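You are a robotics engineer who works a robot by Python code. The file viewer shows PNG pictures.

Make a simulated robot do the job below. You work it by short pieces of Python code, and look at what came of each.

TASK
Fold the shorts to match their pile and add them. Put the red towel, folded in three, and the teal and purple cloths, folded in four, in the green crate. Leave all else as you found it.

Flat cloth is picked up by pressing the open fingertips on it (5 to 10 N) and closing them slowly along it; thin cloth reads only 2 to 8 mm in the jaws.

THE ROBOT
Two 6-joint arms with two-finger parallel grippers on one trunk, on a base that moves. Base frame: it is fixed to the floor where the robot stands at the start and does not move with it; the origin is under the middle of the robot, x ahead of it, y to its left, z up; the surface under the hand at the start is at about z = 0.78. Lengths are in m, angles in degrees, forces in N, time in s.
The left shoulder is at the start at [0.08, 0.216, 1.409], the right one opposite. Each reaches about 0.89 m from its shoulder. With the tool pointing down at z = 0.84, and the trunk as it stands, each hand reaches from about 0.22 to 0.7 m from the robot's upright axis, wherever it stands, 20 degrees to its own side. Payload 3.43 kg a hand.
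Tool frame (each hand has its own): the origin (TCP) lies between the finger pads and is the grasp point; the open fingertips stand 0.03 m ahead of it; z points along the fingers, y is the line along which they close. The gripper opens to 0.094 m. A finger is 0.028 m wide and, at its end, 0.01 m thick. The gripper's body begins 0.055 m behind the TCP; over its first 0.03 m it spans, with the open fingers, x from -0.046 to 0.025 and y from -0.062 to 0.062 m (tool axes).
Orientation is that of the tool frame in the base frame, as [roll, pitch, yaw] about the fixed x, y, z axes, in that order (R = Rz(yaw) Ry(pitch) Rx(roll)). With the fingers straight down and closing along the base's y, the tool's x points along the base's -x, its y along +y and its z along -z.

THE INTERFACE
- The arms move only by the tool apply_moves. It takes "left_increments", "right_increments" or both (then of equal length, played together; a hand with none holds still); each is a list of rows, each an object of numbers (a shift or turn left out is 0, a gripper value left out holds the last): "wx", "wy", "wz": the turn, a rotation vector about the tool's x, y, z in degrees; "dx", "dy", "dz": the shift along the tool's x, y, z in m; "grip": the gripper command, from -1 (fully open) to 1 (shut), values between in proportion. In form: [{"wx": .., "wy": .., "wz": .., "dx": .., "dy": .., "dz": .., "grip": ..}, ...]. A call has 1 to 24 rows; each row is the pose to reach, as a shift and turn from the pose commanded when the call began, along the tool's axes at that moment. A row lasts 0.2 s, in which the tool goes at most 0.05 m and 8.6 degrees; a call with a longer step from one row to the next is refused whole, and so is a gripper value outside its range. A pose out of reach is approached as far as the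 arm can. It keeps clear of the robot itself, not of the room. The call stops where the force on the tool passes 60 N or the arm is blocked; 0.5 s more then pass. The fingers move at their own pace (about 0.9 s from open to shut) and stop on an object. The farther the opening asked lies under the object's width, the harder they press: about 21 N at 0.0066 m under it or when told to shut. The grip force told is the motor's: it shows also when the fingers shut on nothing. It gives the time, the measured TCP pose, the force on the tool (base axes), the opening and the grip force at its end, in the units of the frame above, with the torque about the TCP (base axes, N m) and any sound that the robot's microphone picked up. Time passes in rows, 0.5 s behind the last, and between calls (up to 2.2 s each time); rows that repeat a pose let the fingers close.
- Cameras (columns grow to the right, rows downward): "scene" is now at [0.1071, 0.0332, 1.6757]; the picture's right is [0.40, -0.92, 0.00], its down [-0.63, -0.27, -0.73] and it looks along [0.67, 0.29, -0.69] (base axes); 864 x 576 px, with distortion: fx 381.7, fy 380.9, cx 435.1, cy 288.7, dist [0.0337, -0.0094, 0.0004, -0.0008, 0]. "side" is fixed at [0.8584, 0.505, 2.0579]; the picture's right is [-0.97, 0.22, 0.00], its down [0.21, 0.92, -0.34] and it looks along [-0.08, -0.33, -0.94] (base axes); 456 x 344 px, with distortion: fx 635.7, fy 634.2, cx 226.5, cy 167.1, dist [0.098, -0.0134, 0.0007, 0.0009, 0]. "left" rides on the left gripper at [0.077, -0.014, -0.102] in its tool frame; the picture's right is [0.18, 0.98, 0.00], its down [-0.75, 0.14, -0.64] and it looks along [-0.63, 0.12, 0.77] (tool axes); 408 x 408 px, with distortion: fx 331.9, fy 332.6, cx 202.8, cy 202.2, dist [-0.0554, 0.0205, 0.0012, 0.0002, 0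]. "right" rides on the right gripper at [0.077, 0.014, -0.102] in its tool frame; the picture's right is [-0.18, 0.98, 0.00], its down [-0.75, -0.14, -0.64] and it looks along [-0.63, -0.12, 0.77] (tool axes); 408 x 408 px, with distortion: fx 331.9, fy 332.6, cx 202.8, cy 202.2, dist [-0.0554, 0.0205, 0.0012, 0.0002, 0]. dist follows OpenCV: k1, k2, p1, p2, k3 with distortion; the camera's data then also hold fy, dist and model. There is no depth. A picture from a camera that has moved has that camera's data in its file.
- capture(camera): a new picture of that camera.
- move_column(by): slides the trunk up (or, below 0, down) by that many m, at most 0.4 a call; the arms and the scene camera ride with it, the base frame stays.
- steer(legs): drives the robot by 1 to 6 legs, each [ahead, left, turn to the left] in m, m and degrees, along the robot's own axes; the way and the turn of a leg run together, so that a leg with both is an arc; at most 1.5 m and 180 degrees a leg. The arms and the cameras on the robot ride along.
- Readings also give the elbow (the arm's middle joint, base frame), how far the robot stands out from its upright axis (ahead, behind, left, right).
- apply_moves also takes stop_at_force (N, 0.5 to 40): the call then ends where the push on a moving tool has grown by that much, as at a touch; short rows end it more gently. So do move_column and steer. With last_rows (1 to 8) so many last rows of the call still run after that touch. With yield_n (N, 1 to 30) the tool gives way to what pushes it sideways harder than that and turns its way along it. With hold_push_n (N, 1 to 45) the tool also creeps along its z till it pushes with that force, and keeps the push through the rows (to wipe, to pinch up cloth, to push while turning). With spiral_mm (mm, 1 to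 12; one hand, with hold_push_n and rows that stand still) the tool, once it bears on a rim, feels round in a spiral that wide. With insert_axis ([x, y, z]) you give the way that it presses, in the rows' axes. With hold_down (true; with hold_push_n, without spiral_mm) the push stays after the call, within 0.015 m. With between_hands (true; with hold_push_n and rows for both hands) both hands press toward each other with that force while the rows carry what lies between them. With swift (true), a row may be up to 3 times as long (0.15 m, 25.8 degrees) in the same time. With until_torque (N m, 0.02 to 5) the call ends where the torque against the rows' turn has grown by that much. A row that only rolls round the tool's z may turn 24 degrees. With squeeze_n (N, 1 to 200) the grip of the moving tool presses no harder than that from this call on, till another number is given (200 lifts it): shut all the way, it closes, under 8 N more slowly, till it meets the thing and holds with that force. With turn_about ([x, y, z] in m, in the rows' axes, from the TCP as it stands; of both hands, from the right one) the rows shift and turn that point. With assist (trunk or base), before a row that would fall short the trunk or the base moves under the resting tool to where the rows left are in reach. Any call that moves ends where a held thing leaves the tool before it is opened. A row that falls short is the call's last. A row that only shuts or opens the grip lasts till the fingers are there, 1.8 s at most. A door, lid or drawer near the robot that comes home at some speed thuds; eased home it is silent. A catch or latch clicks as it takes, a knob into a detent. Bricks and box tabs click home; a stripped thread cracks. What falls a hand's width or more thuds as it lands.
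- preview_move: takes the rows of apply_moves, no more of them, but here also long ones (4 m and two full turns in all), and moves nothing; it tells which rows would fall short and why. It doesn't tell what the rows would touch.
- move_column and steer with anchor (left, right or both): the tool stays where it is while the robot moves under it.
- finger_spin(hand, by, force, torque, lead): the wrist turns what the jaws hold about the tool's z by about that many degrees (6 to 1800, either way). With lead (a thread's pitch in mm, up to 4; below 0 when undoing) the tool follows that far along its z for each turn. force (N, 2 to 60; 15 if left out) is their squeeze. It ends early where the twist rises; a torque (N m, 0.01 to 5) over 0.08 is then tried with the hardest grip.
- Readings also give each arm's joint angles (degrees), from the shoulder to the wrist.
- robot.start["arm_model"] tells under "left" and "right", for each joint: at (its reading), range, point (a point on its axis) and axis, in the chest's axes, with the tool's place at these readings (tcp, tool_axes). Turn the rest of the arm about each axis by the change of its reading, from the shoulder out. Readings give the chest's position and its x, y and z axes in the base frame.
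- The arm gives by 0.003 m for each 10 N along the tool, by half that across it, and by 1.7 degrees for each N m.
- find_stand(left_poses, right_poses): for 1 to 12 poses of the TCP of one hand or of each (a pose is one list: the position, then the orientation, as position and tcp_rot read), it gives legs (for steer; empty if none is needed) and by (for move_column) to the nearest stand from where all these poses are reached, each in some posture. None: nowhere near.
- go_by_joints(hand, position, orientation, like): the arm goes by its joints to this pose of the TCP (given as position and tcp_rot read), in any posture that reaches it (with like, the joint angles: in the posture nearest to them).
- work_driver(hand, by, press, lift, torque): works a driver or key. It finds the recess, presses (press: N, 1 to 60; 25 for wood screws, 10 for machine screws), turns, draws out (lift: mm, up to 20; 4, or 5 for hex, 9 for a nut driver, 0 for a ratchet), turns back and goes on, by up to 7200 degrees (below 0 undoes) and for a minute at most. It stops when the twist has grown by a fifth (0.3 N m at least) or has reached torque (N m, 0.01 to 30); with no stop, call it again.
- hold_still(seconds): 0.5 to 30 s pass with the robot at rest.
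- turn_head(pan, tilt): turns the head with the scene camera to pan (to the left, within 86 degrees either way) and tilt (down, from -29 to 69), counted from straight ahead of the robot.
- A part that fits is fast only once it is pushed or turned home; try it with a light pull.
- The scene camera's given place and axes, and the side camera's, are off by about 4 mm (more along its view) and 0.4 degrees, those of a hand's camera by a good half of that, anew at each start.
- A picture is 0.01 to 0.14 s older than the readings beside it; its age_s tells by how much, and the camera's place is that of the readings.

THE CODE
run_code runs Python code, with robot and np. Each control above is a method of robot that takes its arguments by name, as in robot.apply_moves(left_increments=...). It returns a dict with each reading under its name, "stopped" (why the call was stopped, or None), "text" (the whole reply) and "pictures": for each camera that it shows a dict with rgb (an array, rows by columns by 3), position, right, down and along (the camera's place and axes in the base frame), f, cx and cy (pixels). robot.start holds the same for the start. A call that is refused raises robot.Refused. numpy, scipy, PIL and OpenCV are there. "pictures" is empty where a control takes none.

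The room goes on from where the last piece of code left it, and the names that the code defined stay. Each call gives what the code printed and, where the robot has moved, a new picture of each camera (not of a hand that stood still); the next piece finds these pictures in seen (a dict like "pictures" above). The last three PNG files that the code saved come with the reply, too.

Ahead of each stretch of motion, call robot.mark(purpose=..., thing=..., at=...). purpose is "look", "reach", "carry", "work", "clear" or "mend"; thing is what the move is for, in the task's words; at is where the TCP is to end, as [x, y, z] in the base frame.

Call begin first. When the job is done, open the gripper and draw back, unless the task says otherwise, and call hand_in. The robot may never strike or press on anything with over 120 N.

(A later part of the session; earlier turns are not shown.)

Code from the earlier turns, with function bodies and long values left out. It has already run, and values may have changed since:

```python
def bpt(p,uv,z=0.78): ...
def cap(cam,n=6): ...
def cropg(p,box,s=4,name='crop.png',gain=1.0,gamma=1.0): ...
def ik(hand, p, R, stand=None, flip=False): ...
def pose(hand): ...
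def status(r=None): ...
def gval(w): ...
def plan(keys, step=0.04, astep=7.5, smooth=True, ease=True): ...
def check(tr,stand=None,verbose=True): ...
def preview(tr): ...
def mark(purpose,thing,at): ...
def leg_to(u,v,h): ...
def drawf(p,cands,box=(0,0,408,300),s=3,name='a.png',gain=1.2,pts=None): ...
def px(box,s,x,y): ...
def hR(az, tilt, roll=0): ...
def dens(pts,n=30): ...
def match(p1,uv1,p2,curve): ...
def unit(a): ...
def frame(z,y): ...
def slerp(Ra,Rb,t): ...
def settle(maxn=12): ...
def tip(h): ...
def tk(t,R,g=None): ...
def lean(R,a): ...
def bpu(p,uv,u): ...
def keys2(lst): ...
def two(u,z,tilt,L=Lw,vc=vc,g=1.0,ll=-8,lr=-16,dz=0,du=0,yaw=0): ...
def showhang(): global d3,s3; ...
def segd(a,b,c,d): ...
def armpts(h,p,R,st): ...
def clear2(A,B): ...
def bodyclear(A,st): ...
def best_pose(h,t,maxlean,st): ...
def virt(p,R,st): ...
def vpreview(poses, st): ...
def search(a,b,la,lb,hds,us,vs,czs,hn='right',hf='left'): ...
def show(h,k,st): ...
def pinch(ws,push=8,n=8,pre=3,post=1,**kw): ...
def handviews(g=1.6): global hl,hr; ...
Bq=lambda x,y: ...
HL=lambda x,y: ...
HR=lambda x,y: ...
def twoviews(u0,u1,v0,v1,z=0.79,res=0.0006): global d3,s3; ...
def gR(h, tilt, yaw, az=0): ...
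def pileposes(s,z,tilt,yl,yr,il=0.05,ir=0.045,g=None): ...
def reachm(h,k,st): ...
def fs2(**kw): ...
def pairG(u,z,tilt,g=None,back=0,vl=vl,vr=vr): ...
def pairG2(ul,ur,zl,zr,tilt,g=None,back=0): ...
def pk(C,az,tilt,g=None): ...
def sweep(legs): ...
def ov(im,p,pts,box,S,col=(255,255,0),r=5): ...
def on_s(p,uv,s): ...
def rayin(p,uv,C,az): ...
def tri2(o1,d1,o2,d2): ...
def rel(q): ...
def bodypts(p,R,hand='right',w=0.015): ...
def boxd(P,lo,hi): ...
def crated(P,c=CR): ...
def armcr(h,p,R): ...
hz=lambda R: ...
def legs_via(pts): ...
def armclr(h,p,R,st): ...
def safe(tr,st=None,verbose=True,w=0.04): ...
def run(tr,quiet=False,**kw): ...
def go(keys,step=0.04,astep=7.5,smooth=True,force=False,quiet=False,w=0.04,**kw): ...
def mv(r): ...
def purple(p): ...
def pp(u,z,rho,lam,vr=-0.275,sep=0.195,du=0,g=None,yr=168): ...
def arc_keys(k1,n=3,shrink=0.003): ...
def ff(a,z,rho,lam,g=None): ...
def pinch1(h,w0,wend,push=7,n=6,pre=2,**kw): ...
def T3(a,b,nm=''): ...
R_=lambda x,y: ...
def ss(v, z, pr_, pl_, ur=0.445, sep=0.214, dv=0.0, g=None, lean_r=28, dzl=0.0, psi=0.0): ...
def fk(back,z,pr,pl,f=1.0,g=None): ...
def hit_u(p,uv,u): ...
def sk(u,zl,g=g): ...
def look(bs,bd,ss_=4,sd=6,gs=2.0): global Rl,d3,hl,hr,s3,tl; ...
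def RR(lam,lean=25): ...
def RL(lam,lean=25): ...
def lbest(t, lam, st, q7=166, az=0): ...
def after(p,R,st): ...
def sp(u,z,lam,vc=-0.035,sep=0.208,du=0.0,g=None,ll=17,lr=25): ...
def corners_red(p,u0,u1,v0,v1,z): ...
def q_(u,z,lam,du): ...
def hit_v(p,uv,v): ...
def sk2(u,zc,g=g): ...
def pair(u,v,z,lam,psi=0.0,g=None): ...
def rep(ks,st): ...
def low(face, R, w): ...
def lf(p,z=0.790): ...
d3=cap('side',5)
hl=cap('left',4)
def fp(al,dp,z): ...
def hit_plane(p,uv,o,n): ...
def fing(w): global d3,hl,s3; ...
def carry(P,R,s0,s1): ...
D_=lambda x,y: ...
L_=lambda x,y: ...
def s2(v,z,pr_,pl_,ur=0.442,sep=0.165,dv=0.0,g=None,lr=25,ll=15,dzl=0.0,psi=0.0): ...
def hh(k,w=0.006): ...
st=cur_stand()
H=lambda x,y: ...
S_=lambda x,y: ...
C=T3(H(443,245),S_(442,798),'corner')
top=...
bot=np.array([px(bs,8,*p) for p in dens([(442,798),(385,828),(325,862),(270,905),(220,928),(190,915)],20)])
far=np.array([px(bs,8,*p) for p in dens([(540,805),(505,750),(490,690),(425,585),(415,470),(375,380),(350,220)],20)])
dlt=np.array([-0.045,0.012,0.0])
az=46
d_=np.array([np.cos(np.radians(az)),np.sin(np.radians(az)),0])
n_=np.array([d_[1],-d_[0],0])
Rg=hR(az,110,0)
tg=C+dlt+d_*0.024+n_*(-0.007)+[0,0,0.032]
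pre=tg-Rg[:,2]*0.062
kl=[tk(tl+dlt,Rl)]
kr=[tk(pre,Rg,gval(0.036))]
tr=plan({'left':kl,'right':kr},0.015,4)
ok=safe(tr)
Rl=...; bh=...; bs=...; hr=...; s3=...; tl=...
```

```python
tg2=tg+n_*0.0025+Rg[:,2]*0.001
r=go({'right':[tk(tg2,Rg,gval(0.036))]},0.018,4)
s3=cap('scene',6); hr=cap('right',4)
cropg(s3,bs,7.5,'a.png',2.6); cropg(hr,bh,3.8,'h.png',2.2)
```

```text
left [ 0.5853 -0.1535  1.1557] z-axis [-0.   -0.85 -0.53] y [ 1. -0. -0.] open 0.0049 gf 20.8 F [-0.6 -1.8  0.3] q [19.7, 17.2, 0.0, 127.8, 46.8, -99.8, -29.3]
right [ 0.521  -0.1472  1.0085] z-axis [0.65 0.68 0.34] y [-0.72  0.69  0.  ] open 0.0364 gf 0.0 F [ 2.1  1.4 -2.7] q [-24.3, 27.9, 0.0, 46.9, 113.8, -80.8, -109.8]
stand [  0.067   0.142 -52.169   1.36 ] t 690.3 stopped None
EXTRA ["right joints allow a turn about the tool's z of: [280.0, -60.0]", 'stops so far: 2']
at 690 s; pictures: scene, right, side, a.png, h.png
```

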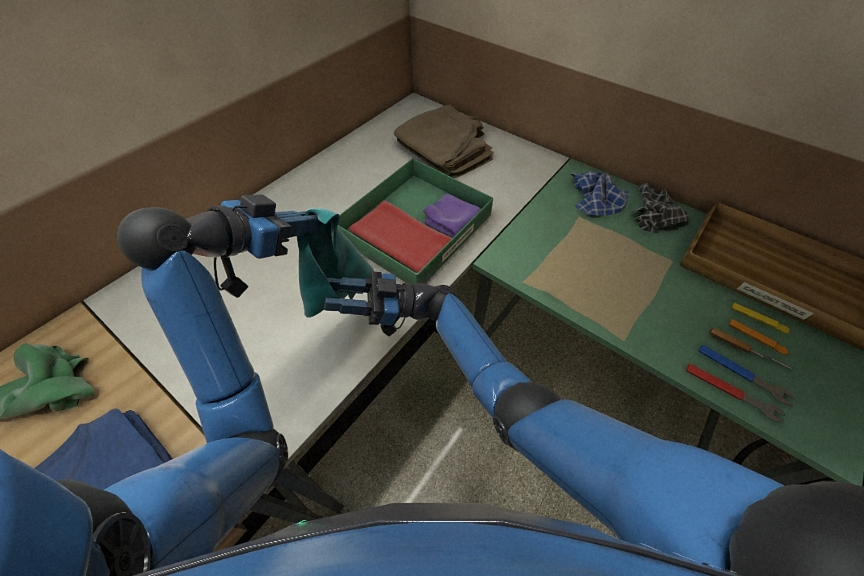

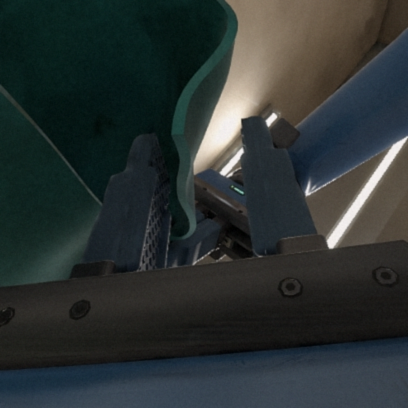

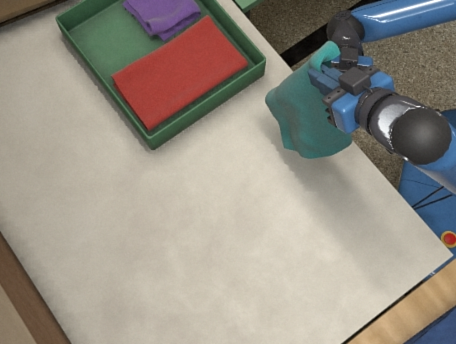

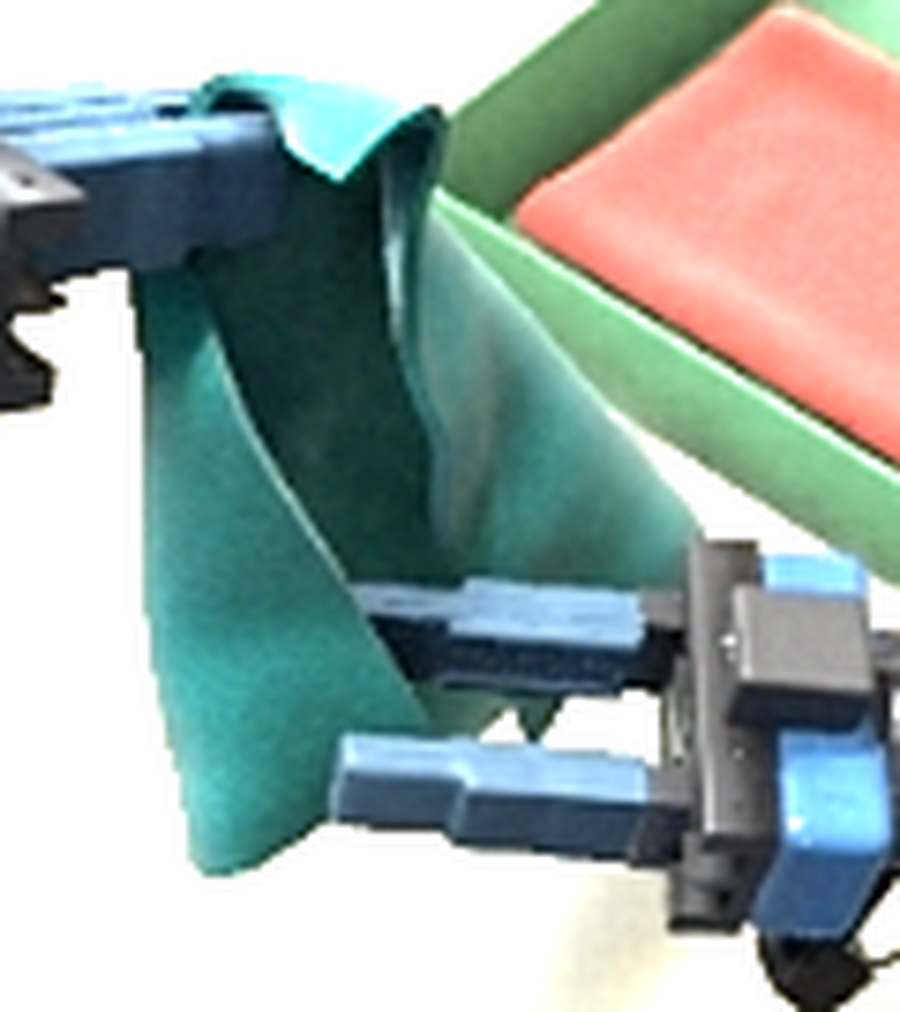

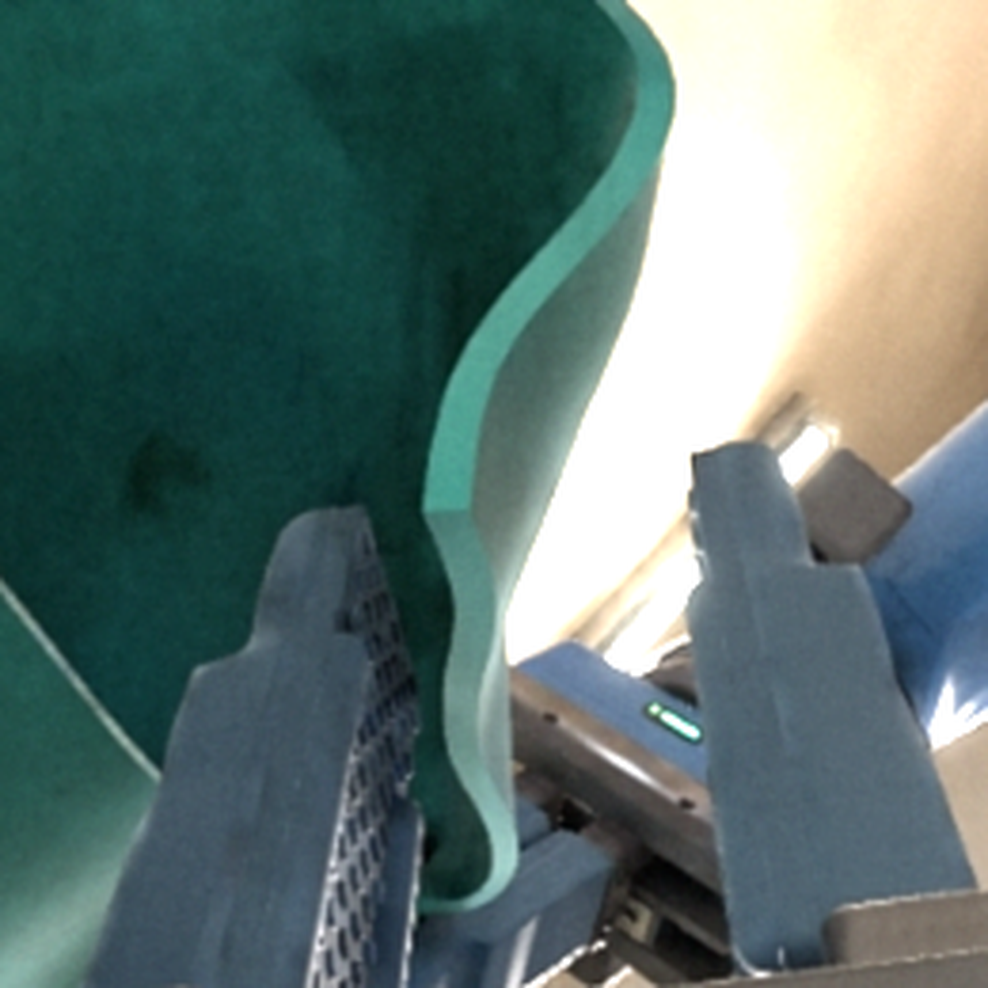

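```python
r=mv(robot.apply_moves(right_increments=[dict(grip=1.0)])); status(r)
hr=cap('right',3); cropg(hr,bh,3.0,'h.png',2.2)
Rl=pose('left')[1]; Rr=pose('right')[1]; tl=tip('left'); trr=tip('right')
k3=s2(-0.27,1.06,22,26,sep=0.158)
def ek(e,R): return tk(np.array(e)+R[:,2]*0.025,R)
el0=tl-Rl[:,2]*0.025; er0=trr-Rr[:,2]*0.025; print(el0,er0,np.linalg.norm(el0-er0))
el1=k3[0][0]+k3[0][1][:,2]*0.005; er1=k3[1][0]+k3[1][1][:,2]*0.005; print(el1,er1,np.linalg.norm(el1-er1))
ks=[]
for f,zl,L in [(0.33,1.15,0.150),(0.66,1.13,0.150)]:
    e=el0+(el1-el0)*f; e[2]=zl
    d=unit(unit(er0-el0)*(1-f)+unit(er1-el1)*f)*L
    ks.append((ek(e,slerp(Rl,k3[0][1],f)),ek(e+d,slerp(Rr,k3[1][1],f))))
ks.append(k3); rep(ks,st)
tr=plan(keys2(ks),0.03,6); check(tr); safe(tr,w=0.006)
print([round(np.linalg.norm(a[0]+a[1][:,2]*0.005-b[0]-b[1][:,2]*0.005),3) for a,b in zip(tr['left'],tr['right'])])
print([round(hh((a,b)),3) for a,b in zip(tr['left'],tr['right'])])
print(preview(tr)['text'])
```

```text
left [ 0.5854 -0.1534  1.1557] z-axis [-0.   -0.85 -0.53] y [ 1. -0. -0.] open 0.0049 gf 21.4 F [-0.5 -2.   0.3] q [19.7, 17.2, 0.0, 127.8, 46.8, -99.8, -29.3]
right [ 0.5211 -0.1476  1.008 ] z-axis [0.65 0.68 0.34] y [-0.72  0.69  0.  ] open 0.0032 gf 21.3 F [ 2.1  1.2 -2.1] q [-24.3, 28.0, 0.0, 46.6, 113.8, -80.9, -109.9]
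stand [  0.067   0.142 -52.167   1.36 ] t 691.4 stopped None
EXTRA ['left_mean force: [0.22, -1.95, 0.29]', 'right_mean force: [1.52, 1.88, -2.24]', "right joints allow a turn about the tool's z of: [280.0, -60.0]", 'stops so far: 2']
[ 0.5853384  -0.15761324  1.15306526] [ 0.52438495 -0.14422994  1.00971001] 0.15634949267806933
[ 0.59352952 -0.25941415  1.08170421] [ 0.43143454 -0.26151228  1.08100785] 0.162110054400233
[ 0.32 15.09  0.34] [ 0.17 49.03  0.26] aa 0.154 [  10.   20.    0.  128.   27. -100.    2.] [-20.  12.   0.  97.  70. -66. -64.] 0.33
[ 0.28 11.18  0.34] [ 0.26 29.6   0.26] aa 0.153 [   1.   24.    0.  121.   10. -104.   31.] [-23.  14.   0. 117.  27. -85. -34.] 0.44
[0.21 9.17 0.35] [0.25 8.26 0.26] aa 0.158 [  -4.   29.    0.  106.    1. -106.   61.] [ -33.   24.    0.  114.  -11. -107.  -30.] 0.44
left rows 18 min margin 9.1 at 17 q [  -4.   29.    0.  106.    1. -106.   61.] max dq 6 elbow zmin 1.03
right rows 18 min margin 8.2 at 17 q [ -33.   24.    0.  114.  -11. -107.  -30.] max dq 12 elbow zmin 1.01
left arm-crate 0.435 arm-table 0.252 body-crate 0.308 finger-crate 0.229 body-table 0.321 umax 0.653
right arm-crate 0.190 arm-table 0.191 body-crate 0.148 finger-crate 0.207 body-table 0.103 umax 0.549
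arm-arm 0.151 hand-hand 0.025
[np.float64(0.155), np.float64(0.153), np.float64(0.152), np.float64(0.151), np.float64(0.15), np.float64(0.15), np.float64(0.149), np.float64(0.148), np.float64(0.148), np.float64(0.148), np.float64(0.149), np.float64(0.151), np.float64(0.152), np.float64(0.154), np.float64(0.156), np.float64(0.158), np.float64(0.161), np.float64(0.162)]
[np.float64(0.104), np.float64(0.103), np.float64(0.102), np.float64(0.101), np.float64(0.101), np.float64(0.101), np.float64(0.101), np.float64(0.089), np.float64(0.076), np.float64(0.065), np.float64(0.056), np.float64(0.048), np.float64(0.041), np.float64(0.037), np.float64(0.032), np.float64(0.03), np.float64(0.027), np.float64(0.025)]
every row is in reach
every row is in reach
at 692 s; pictures: scene, right, side, h.png
```

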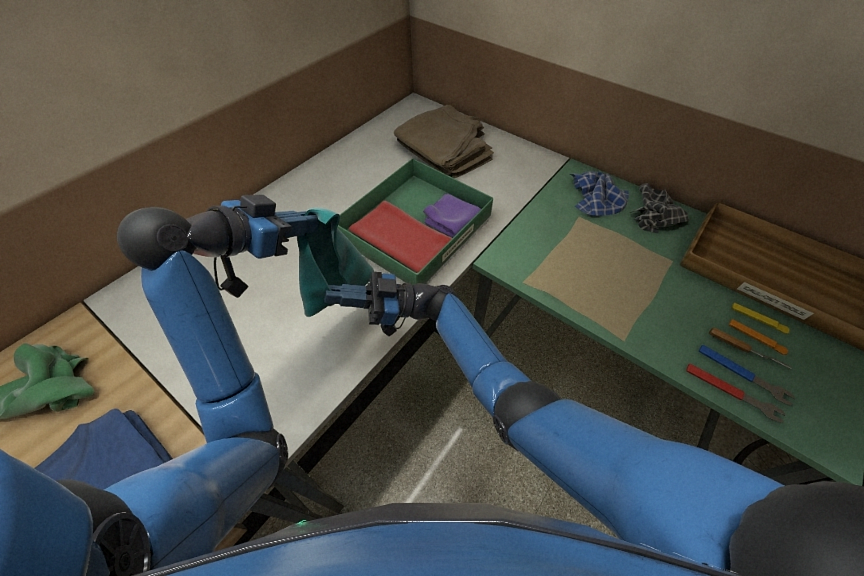

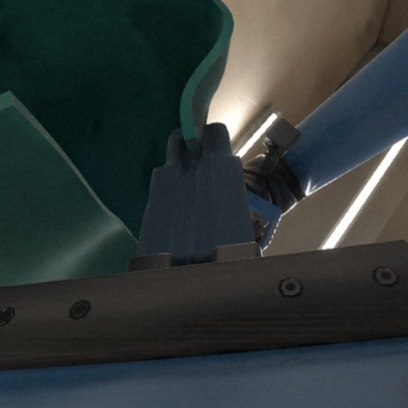

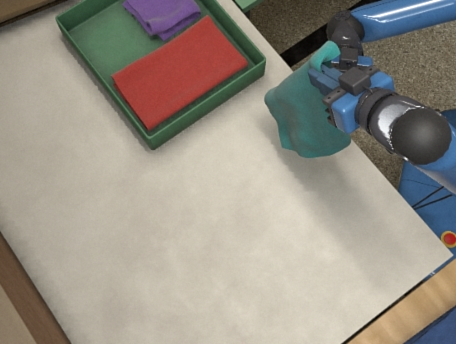

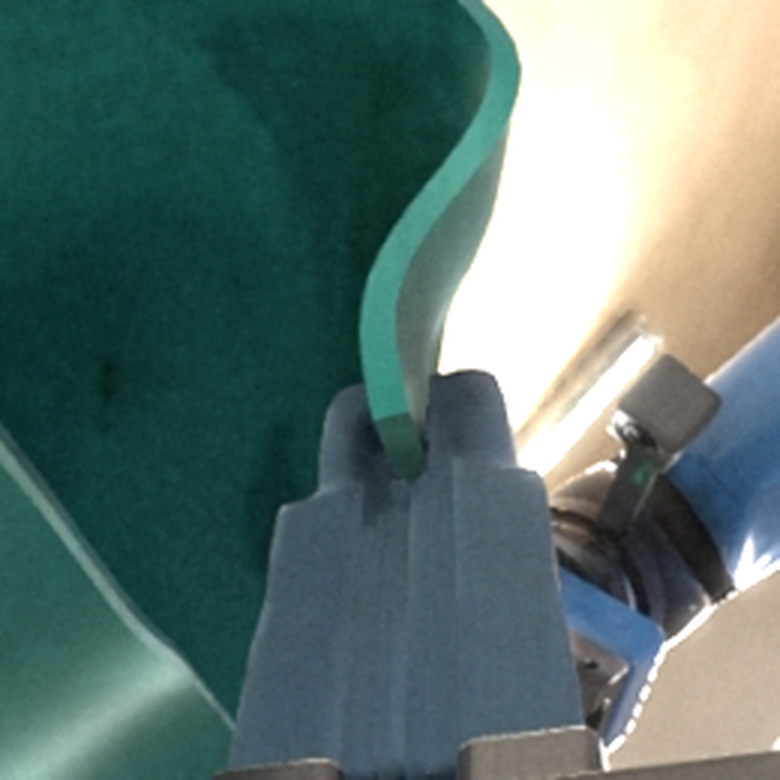

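```python
k3=s2(-0.27,1.06,22,26,sep=0.154,ll=14)
ks[-1]=k3
mark('work','teal cloth: spread it between the hands',k3[1][0])
print(hh(k3))
r=go(keys2(ks),0.03,6,w=0.006)
for i in range(6): robot.capture(camera='side')
look((270,130,520,380),(190,0,390,170),3.8,4.5)
```

```text
0.023506599667668562
left [ 0.5888 -0.2568  1.0857] z-axis [ 0.25 -0.42 -0.87] y [ 0.    0.9  -0.43] open 0.0049 gf 21.1 F [-0.6 -1.8  1.3] q [-4.5, 29.3, 0.0, 106.6, 1.5, -106.7, 60.7]
right [ 0.4292 -0.259   1.0865] z-axis [ 0.42 -0.34 -0.84] y [ 0.    0.93 -0.38] open 0.0031 gf 20.7 F [ 1.3 -1.2 -0.8] q [-33.3, 24.1, 0.0, 114.5, -11.4, -107.1, -30.2]
stand [  0.067   0.142 -52.167   1.36 ] t 696.2 stopped None
EXTRA ["left joints allow a turn about the tool's z of: [230.0, -110.0]", "right joints allow a turn about the tool's z of: [200.0, -140.0]", 'stops so far: 2']
at 698 s; pictures: scene, right, left, side, a.png, b.png, h.png
```

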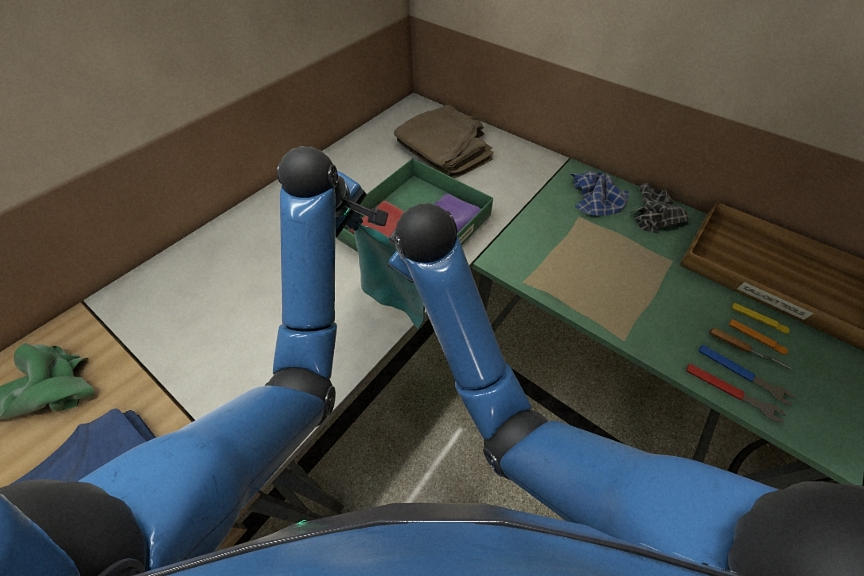

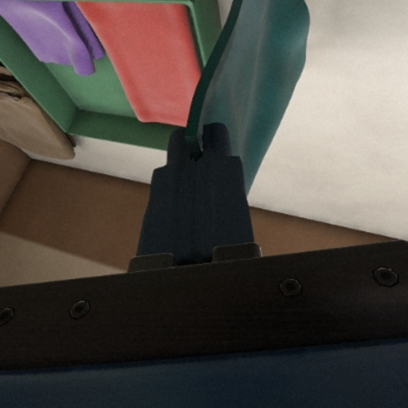

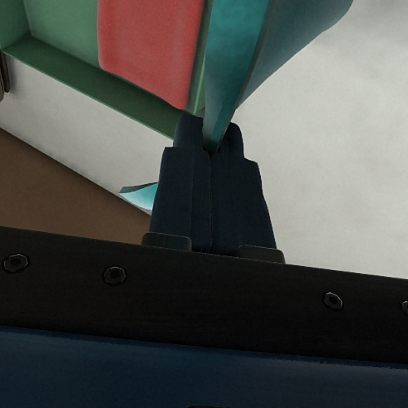

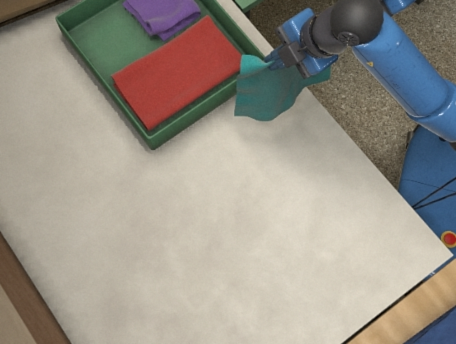

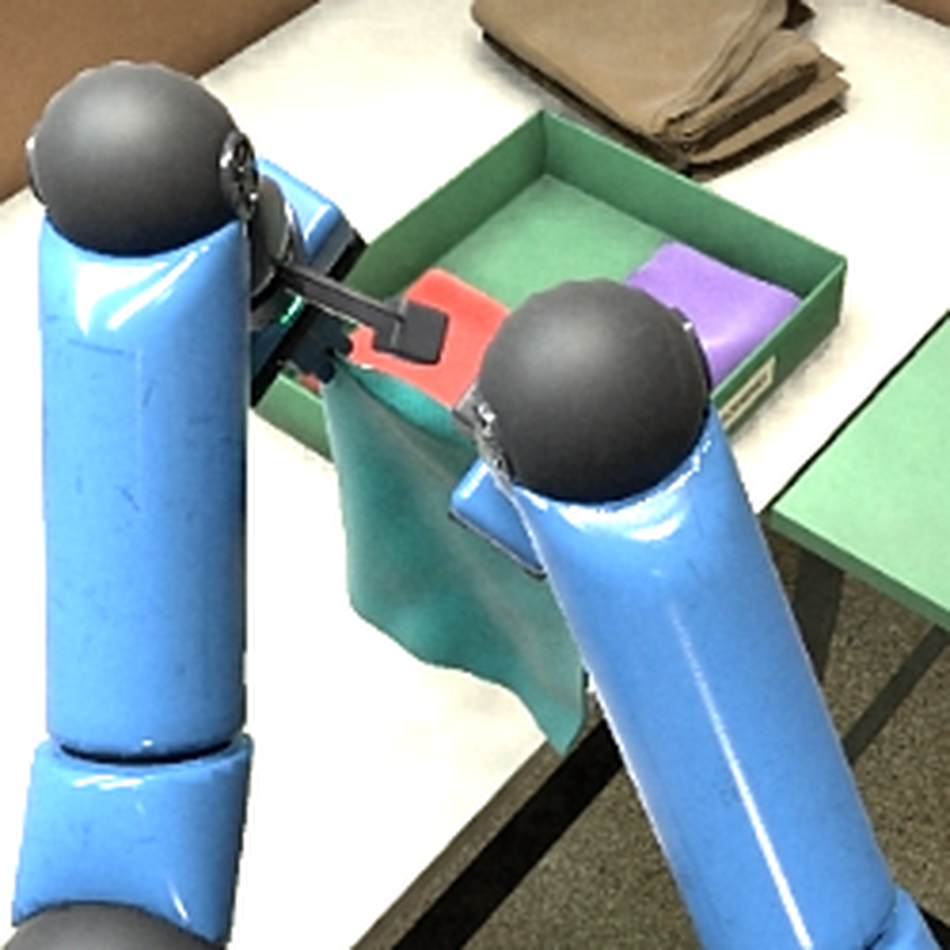

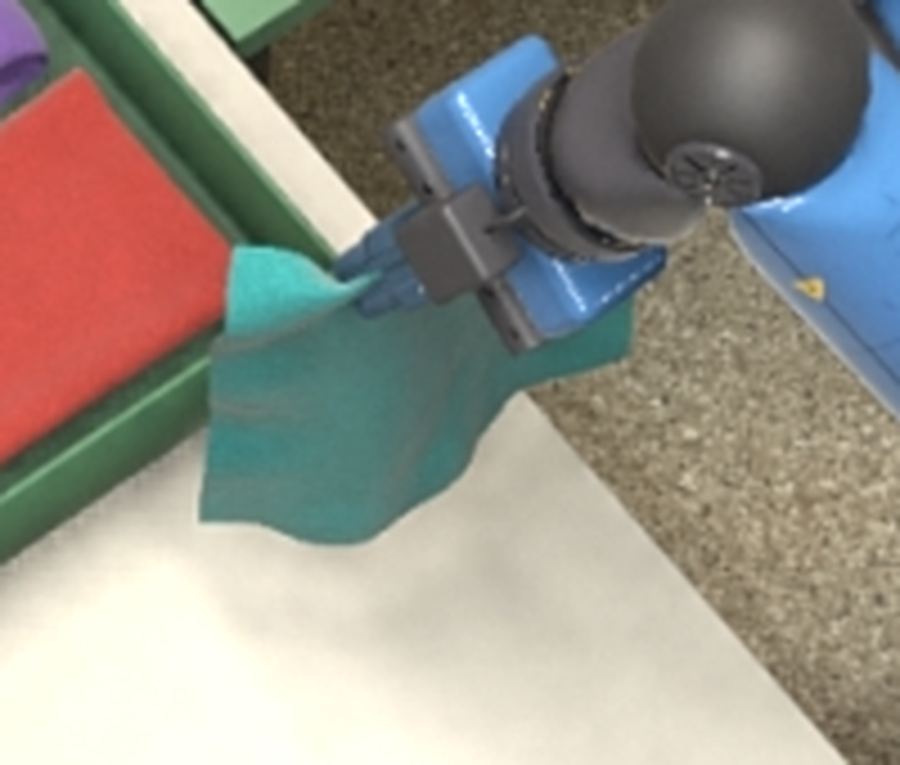

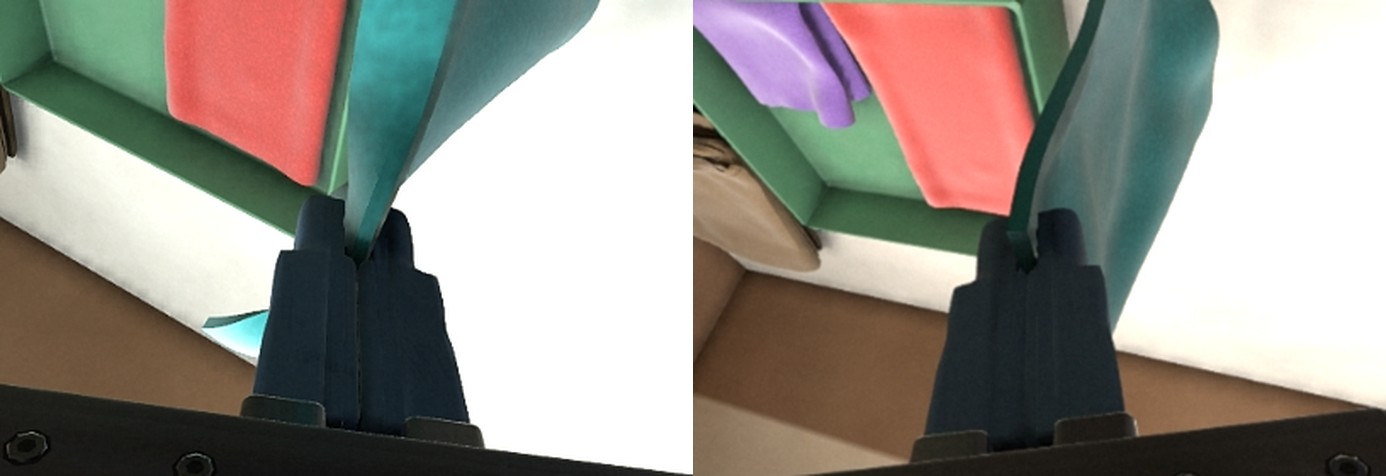

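```python
bs=(335,210,445,340); cropg(s3,bs,8,'a.png',2.4)
bd=(220,40,340,135); cropg(d3,bd,9,'b.png',1.6)
D_=lambda x,y:(d3,px((190,0),4.5,x,y)); S_=lambda x,y:(s3,px((270,130),3.8,x,y))
T3(D_(630,357),S_(562,755),'bottom right')
T3(D_(235,247),(hl,px((0,0),1.7,203,322)),'top left')
sil=np.array([px((270,130),3.8,*p) for p in dens([(325,420),(345,520),(352,600),(380,630),(430,662),(480,678),(520,705),(562,755)],20)])
for p in [(200,520),(260,523),(340,545),(400,520),(465,470),(520,392),(580,370)]: print(p,match(d3,px((190,0),4.5,*p),s3,sil))
print(tip('left'),tip('right'))
```

```text
bottom right [ 0.4304 -0.2594  0.8262] 0.0062 in left tip frame [0.2116 0.1105 0.1582]
top left [ 0.6378 -0.3069  1.0773] 0.0042 in left tip frame [-0.0403 -0.0414  0.0106]
(200, 520) [([0.657, -0.302, 0.863], np.float64(0.0015))]
(260, 523) [([0.635, -0.285, 0.862], np.float64(0.0013))]
(340, 545) [([0.608, -0.258, 0.847], np.float64(0.0003)), ([0.576, -0.291, 0.747], np.float64(0.0003))]
(400, 520) [([0.587, -0.244, 0.876], np.float64(0.0013)), ([0.561, -0.268, 0.799], np.float64(0.0003))]
(465, 470) [([0.566, -0.231, 0.922], np.float64(0.0002)), ([0.529, -0.262, 0.823], np.float64(0.0005))]
(520, 392) [([0.549, -0.226, 0.987], np.float64(0.0003))]
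(580, 370) [([0.532, -0.212, 1.007], np.float64(0.0006))]
[ 0.59618548 -0.26949057  1.05952958] [ 0.44185975 -0.26938705  1.06133147]
at 698 s; pictures: a.png, b.png
```

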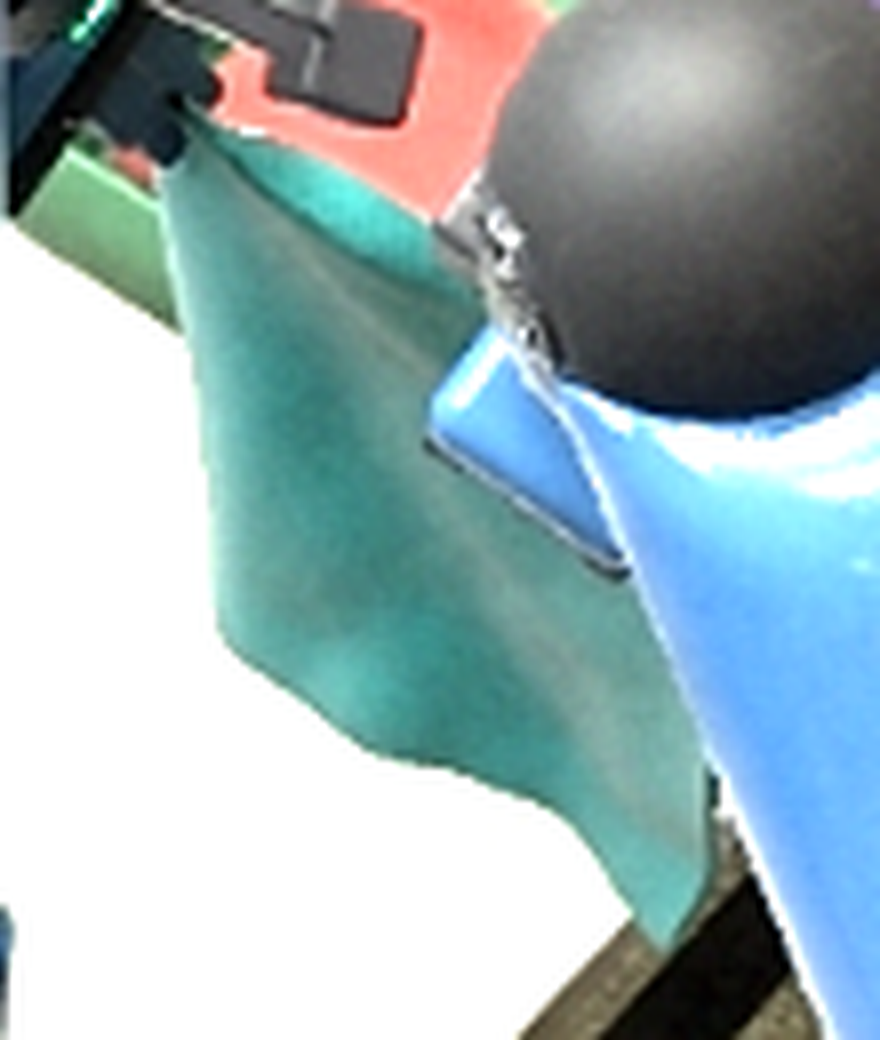

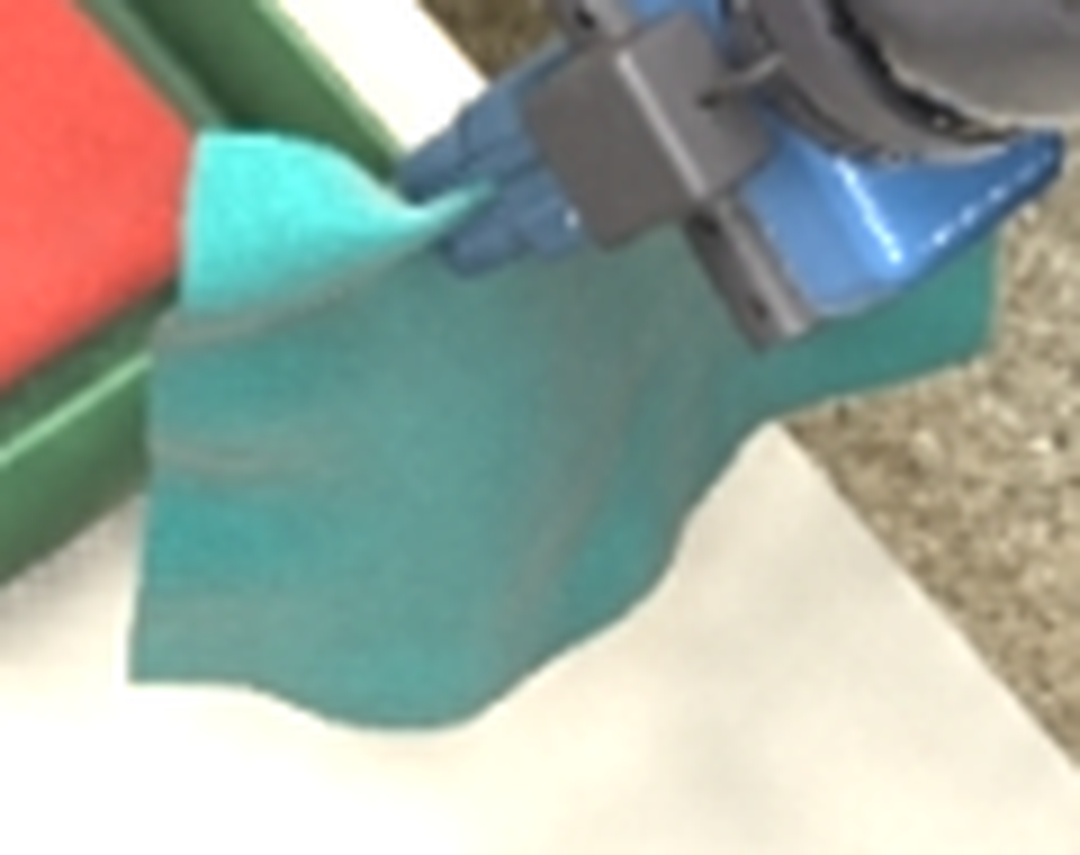

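```python
SEP=0.156
def s3k(v,z,pr_,pl_,**kw):
    d=dict(sep=SEP,ll=15,lr=25,ur=0.440); d.update(kw); return s2(v,z,pr_,pl_,**d)
seq=[(-0.283,1.012,28,32),(-0.279,0.992,27,31),(-0.245,0.977,24,29),(-0.19,0.954,20,27),(-0.142,0.922,17,26),(-0.105,0.882,16,26)]
ks=[s3k(*a) for a in seq]; rep(ks,st)
mark('work','teal cloth: lay it for the first fold',ks[-1][1][0])
tr=plan(keys2(ks),0.016,4); check(tr); safe(tr,w=0.006)
r=go(keys2(ks),0.016,4,w=0.006)
look((270,200,520,450),(210,20,410,200),3.8,4.5)
```

```text
[ 0.21 22.47  0.33] [ 0.24 19.64  0.24] aa 0.156 [ -4.  23.   0. 104.   4. -93.  62.] [-34.  18.   0. 111. -16. -95. -31.] 0.41
[ 0.2  24.4   0.32] [ 0.23 22.08  0.24] aa 0.156 [ -4.  21.   0. 103.   3. -91.  62.] [-34.  16.   0. 110. -15. -93. -30.] 0.39
[ 0.22 22.69  0.31] [ 0.23 21.39  0.23] aa 0.156 [ -2.  17.   0. 107.   4. -92.  59.] [-37.  15.   0. 110. -14. -94. -25.] 0.4
[ 0.24 21.74  0.29] [ 0.23 21.27  0.21] aa 0.156 [  2.  11.   0. 113.   5. -93.  55.] [-43.  12.   0. 110. -14. -94. -18.] 0.41
[ 0.26 24.57  0.26] [ 0.22 24.03  0.2 ] aa 0.156 [  6.   4.   0. 116.   6. -90.  51.] [-48.  10.   0. 108. -14. -91. -11.] 0.42
[ 0.25 30.74  0.24] [ 0.2  29.34  0.19] aa 0.156 [ 11.  -2.   0. 115.   9. -84.  46.] [-53.   8.   0. 104. -15. -86.  -5.] 0.43
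left rows 18 min margin 10.9 at 0 q [  -5.   28.    0.  106.    2. -104.   61.] max dq 4 elbow zmin 1.00
right rows 18 min margin 10.1 at 0 q [ -33.   23.    0.  114.  -12. -105.  -31.] max dq 4 elbow zmin 1.01
left arm-crate 0.394 arm-table 0.256 body-crate 0.243 finger-crate 0.163 body-table 0.143 umax 0.619
right arm-crate 0.419 arm-table 0.330 body-crate 0.268 finger-crate 0.184 body-table 8.220 umax 0.454
arm-arm 0.155 hand-hand 0.023
left [ 0.5875 -0.0923  0.9086] z-axis [ 0.25 -0.42 -0.87] y [-0.    0.9  -0.44] open 0.0049 gf 21.1 F [-1.1  0.7 -0.9] q [11.0, -2.1, 0.0, 115.2, 8.6, -84.8, 46.0]
right [ 0.4269 -0.0972  0.9074] z-axis [ 0.42 -0.26 -0.87] y [-0.    0.96 -0.28] open 0.0031 gf 21.6 F [ 2.6 -1.4  1.6] q [-53.4, 7.6, 0.0, 103.5, -15.4, -85.7, -4.9]
stand [  0.067   0.142 -52.169   1.36 ] t 701.8 stopped None
EXTRA ["left joints allow a turn about the tool's z of: [210.0, -120.0]", "right joints allow a turn about the tool's z of: [170.0, -160.0]", 'stops so far: 2']
at 702 s; pictures: scene, right, left, side, a.png, b.png, h.png
```

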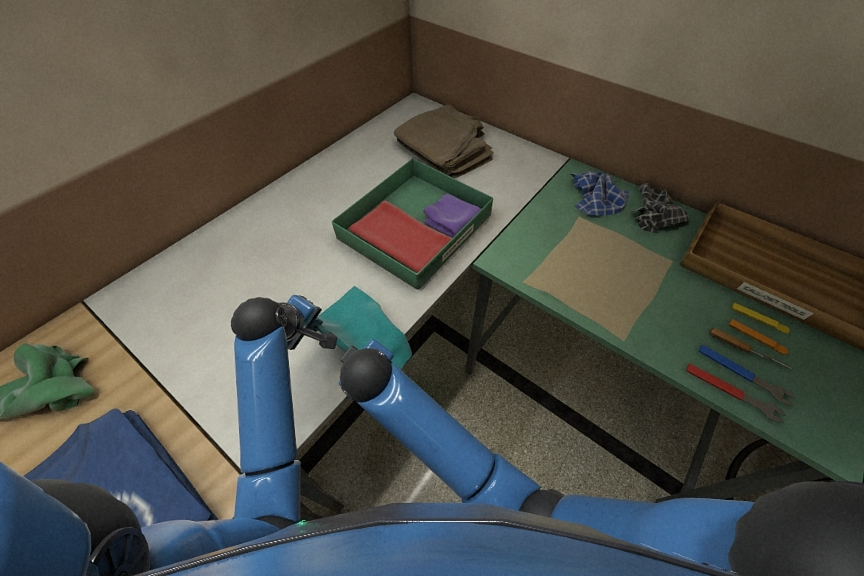

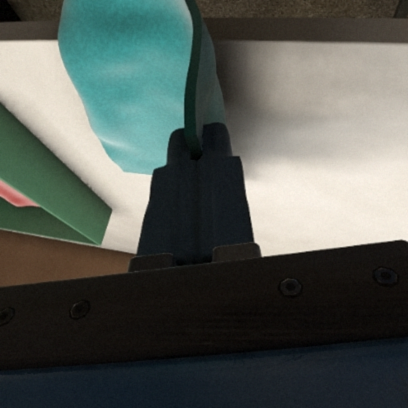

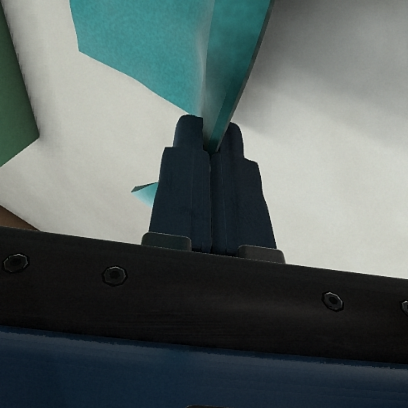

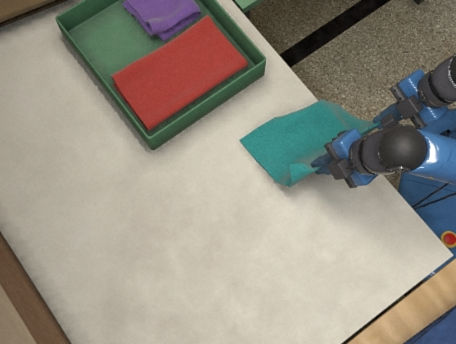

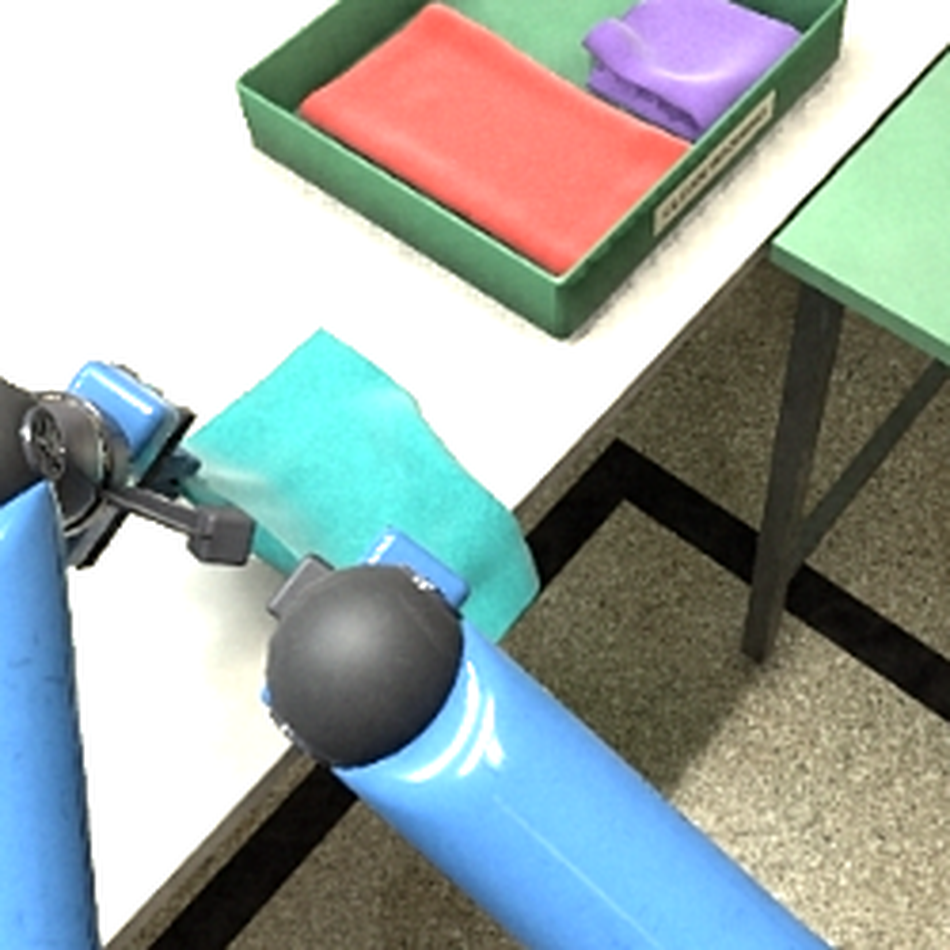

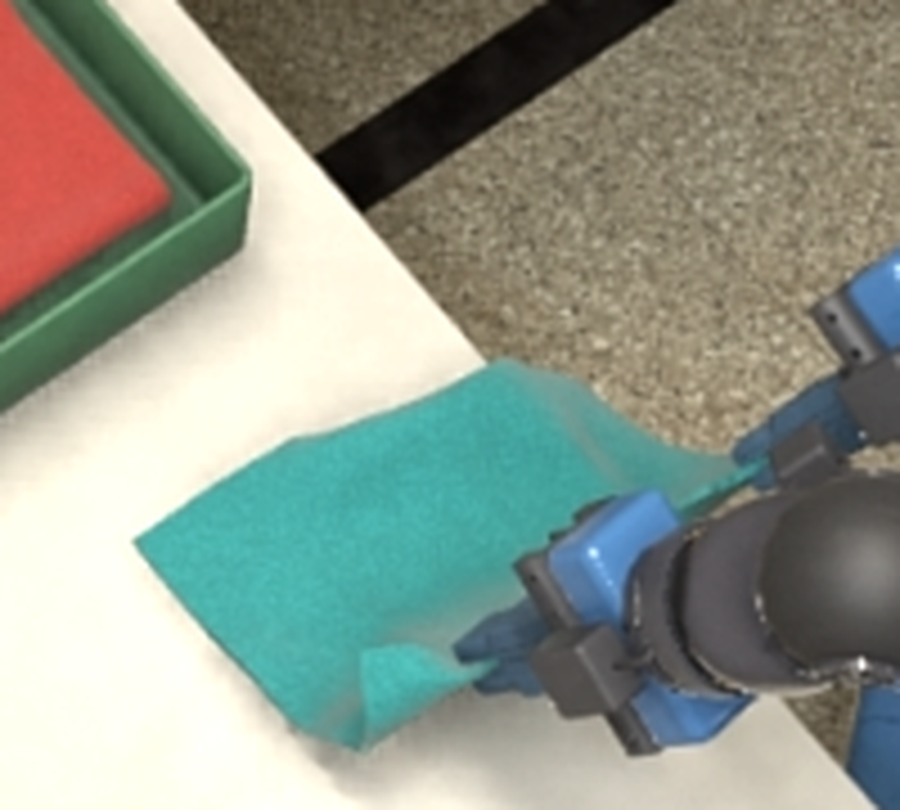

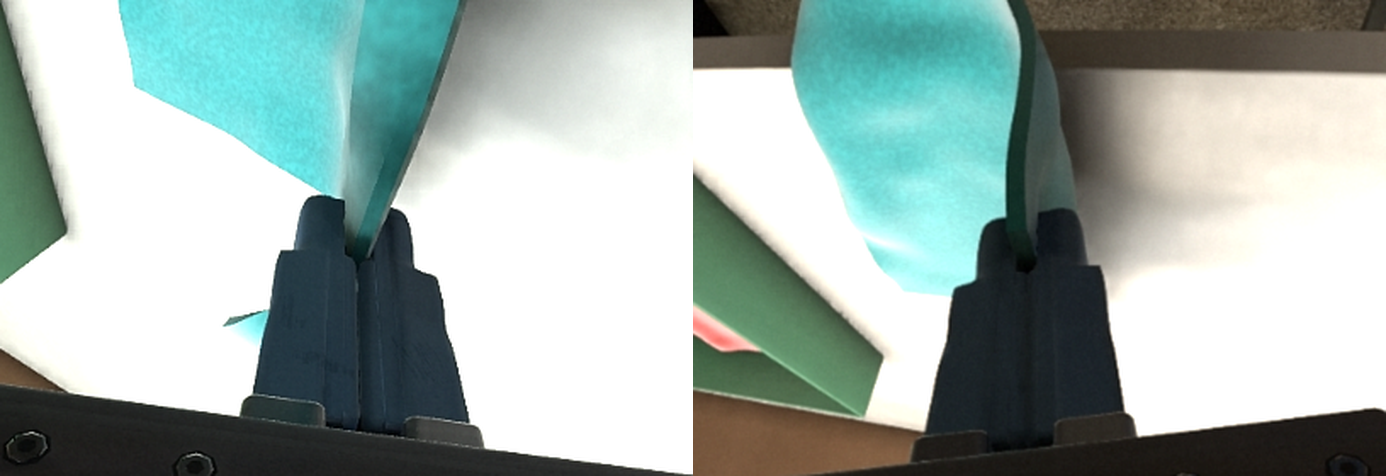

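```python
twoviews(0.38,0.72,-0.34,-0.04,z=0.784,res=0.0005)
D_=lambda x,y:(d3,px((210,20),4.5,x,y)); S_=lambda x,y:(s3,px((270,200),3.8,x,y))
T3(D_(135,542),S_(322,328),'far lying corner')
T3(D_(363,648),(hl,px((0,0),1.7,223,324)),'top left')
for p in [(135,542),(200,492),(290,438),(380,412),(485,368),(305,732)]: print(p,bpt(*D_(*p),0.784).round(4))
print(bpt(hl,px((0,0),1.7,135,85),0.784),bpt(hl,px((0,0),1.7,320,193),0.784),bpt(hr,px((0,0),1.7,905-693,292),0.784))
```

```text
far lying corner [ 0.6605 -0.272   0.7834] 0.0052 in left tip frame [-0.0219 -0.1073  0.1733]
top left [ 0.639  -0.1386  0.8953] 0.0057 in left tip frame [-0.0416 -0.0359  0.0142]
(135, 542) [ 0.6602 -0.2745  0.784 ]
(200, 492) [ 0.6193 -0.2773  0.784 ]
(290, 438) [ 0.5668 -0.2746  0.784 ]
(380, 412) [ 0.5229 -0.26    0.784 ]
(485, 368) [ 0.4668 -0.2487  0.784 ]
(305, 732) [ 0.6525 -0.1501  0.784 ]
[ 0.66088774 -0.27038954  0.784     ] [ 0.66965413 -0.15753283  0.784     ] [ 0.66490805 -0.2681855   0.784     ]
at 702 s; pictures: o.png
```

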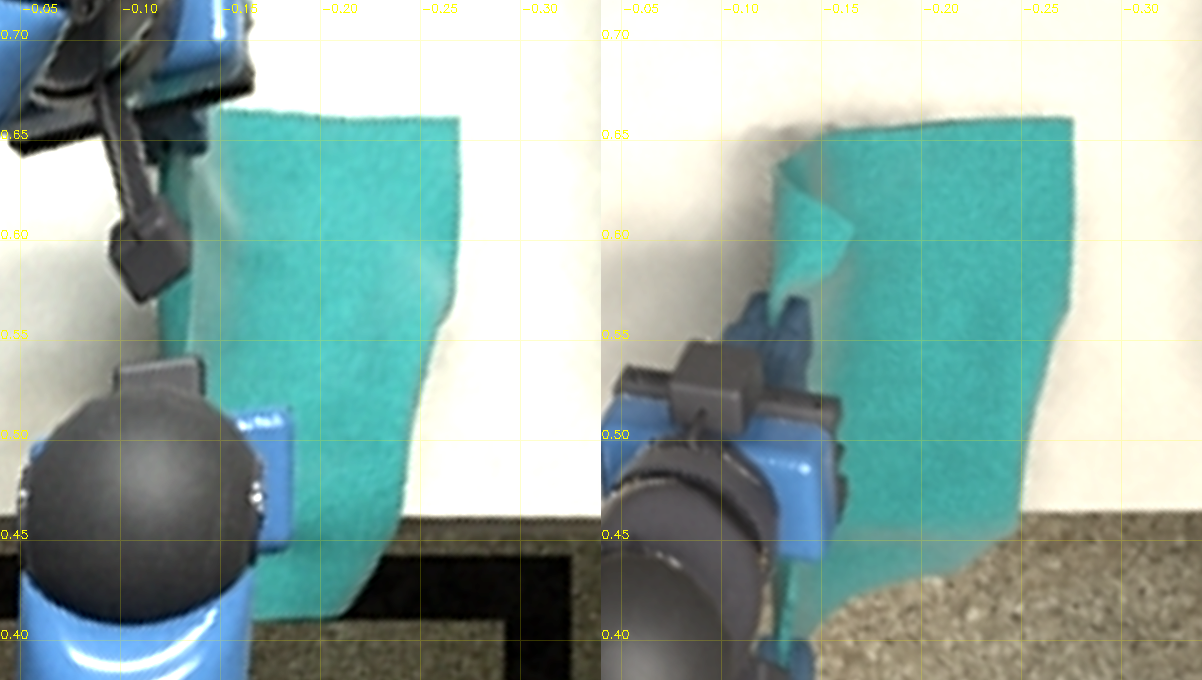

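```python
hr=cap('right',5); hl=cap('left',5)
bh=(30,0,290,200); cropg(hr,bh,4,'h.png',2.2)
bs=(305,270,425,380); cropg(s3,bs,8,'a.png',1.9)
bd=(230,85,390,200); cropg(d3,bd,6.5,'b.png',1.5)
print(hit_u(hr,(59,38),0.462),hit_u(hr,(216,40),0.462),hit_u(hr,(206,25),0.462),hit_u(hr,(186,0),0.412))
```

```text
[ 0.462      -0.2391598   0.78210961] [ 0.462      -0.1190677   0.78485749] [ 0.462      -0.12871523  0.77050761] [ 0.412      -0.12098007  0.81716399]
at 702 s; pictures: h.png, a.png, b.png
```

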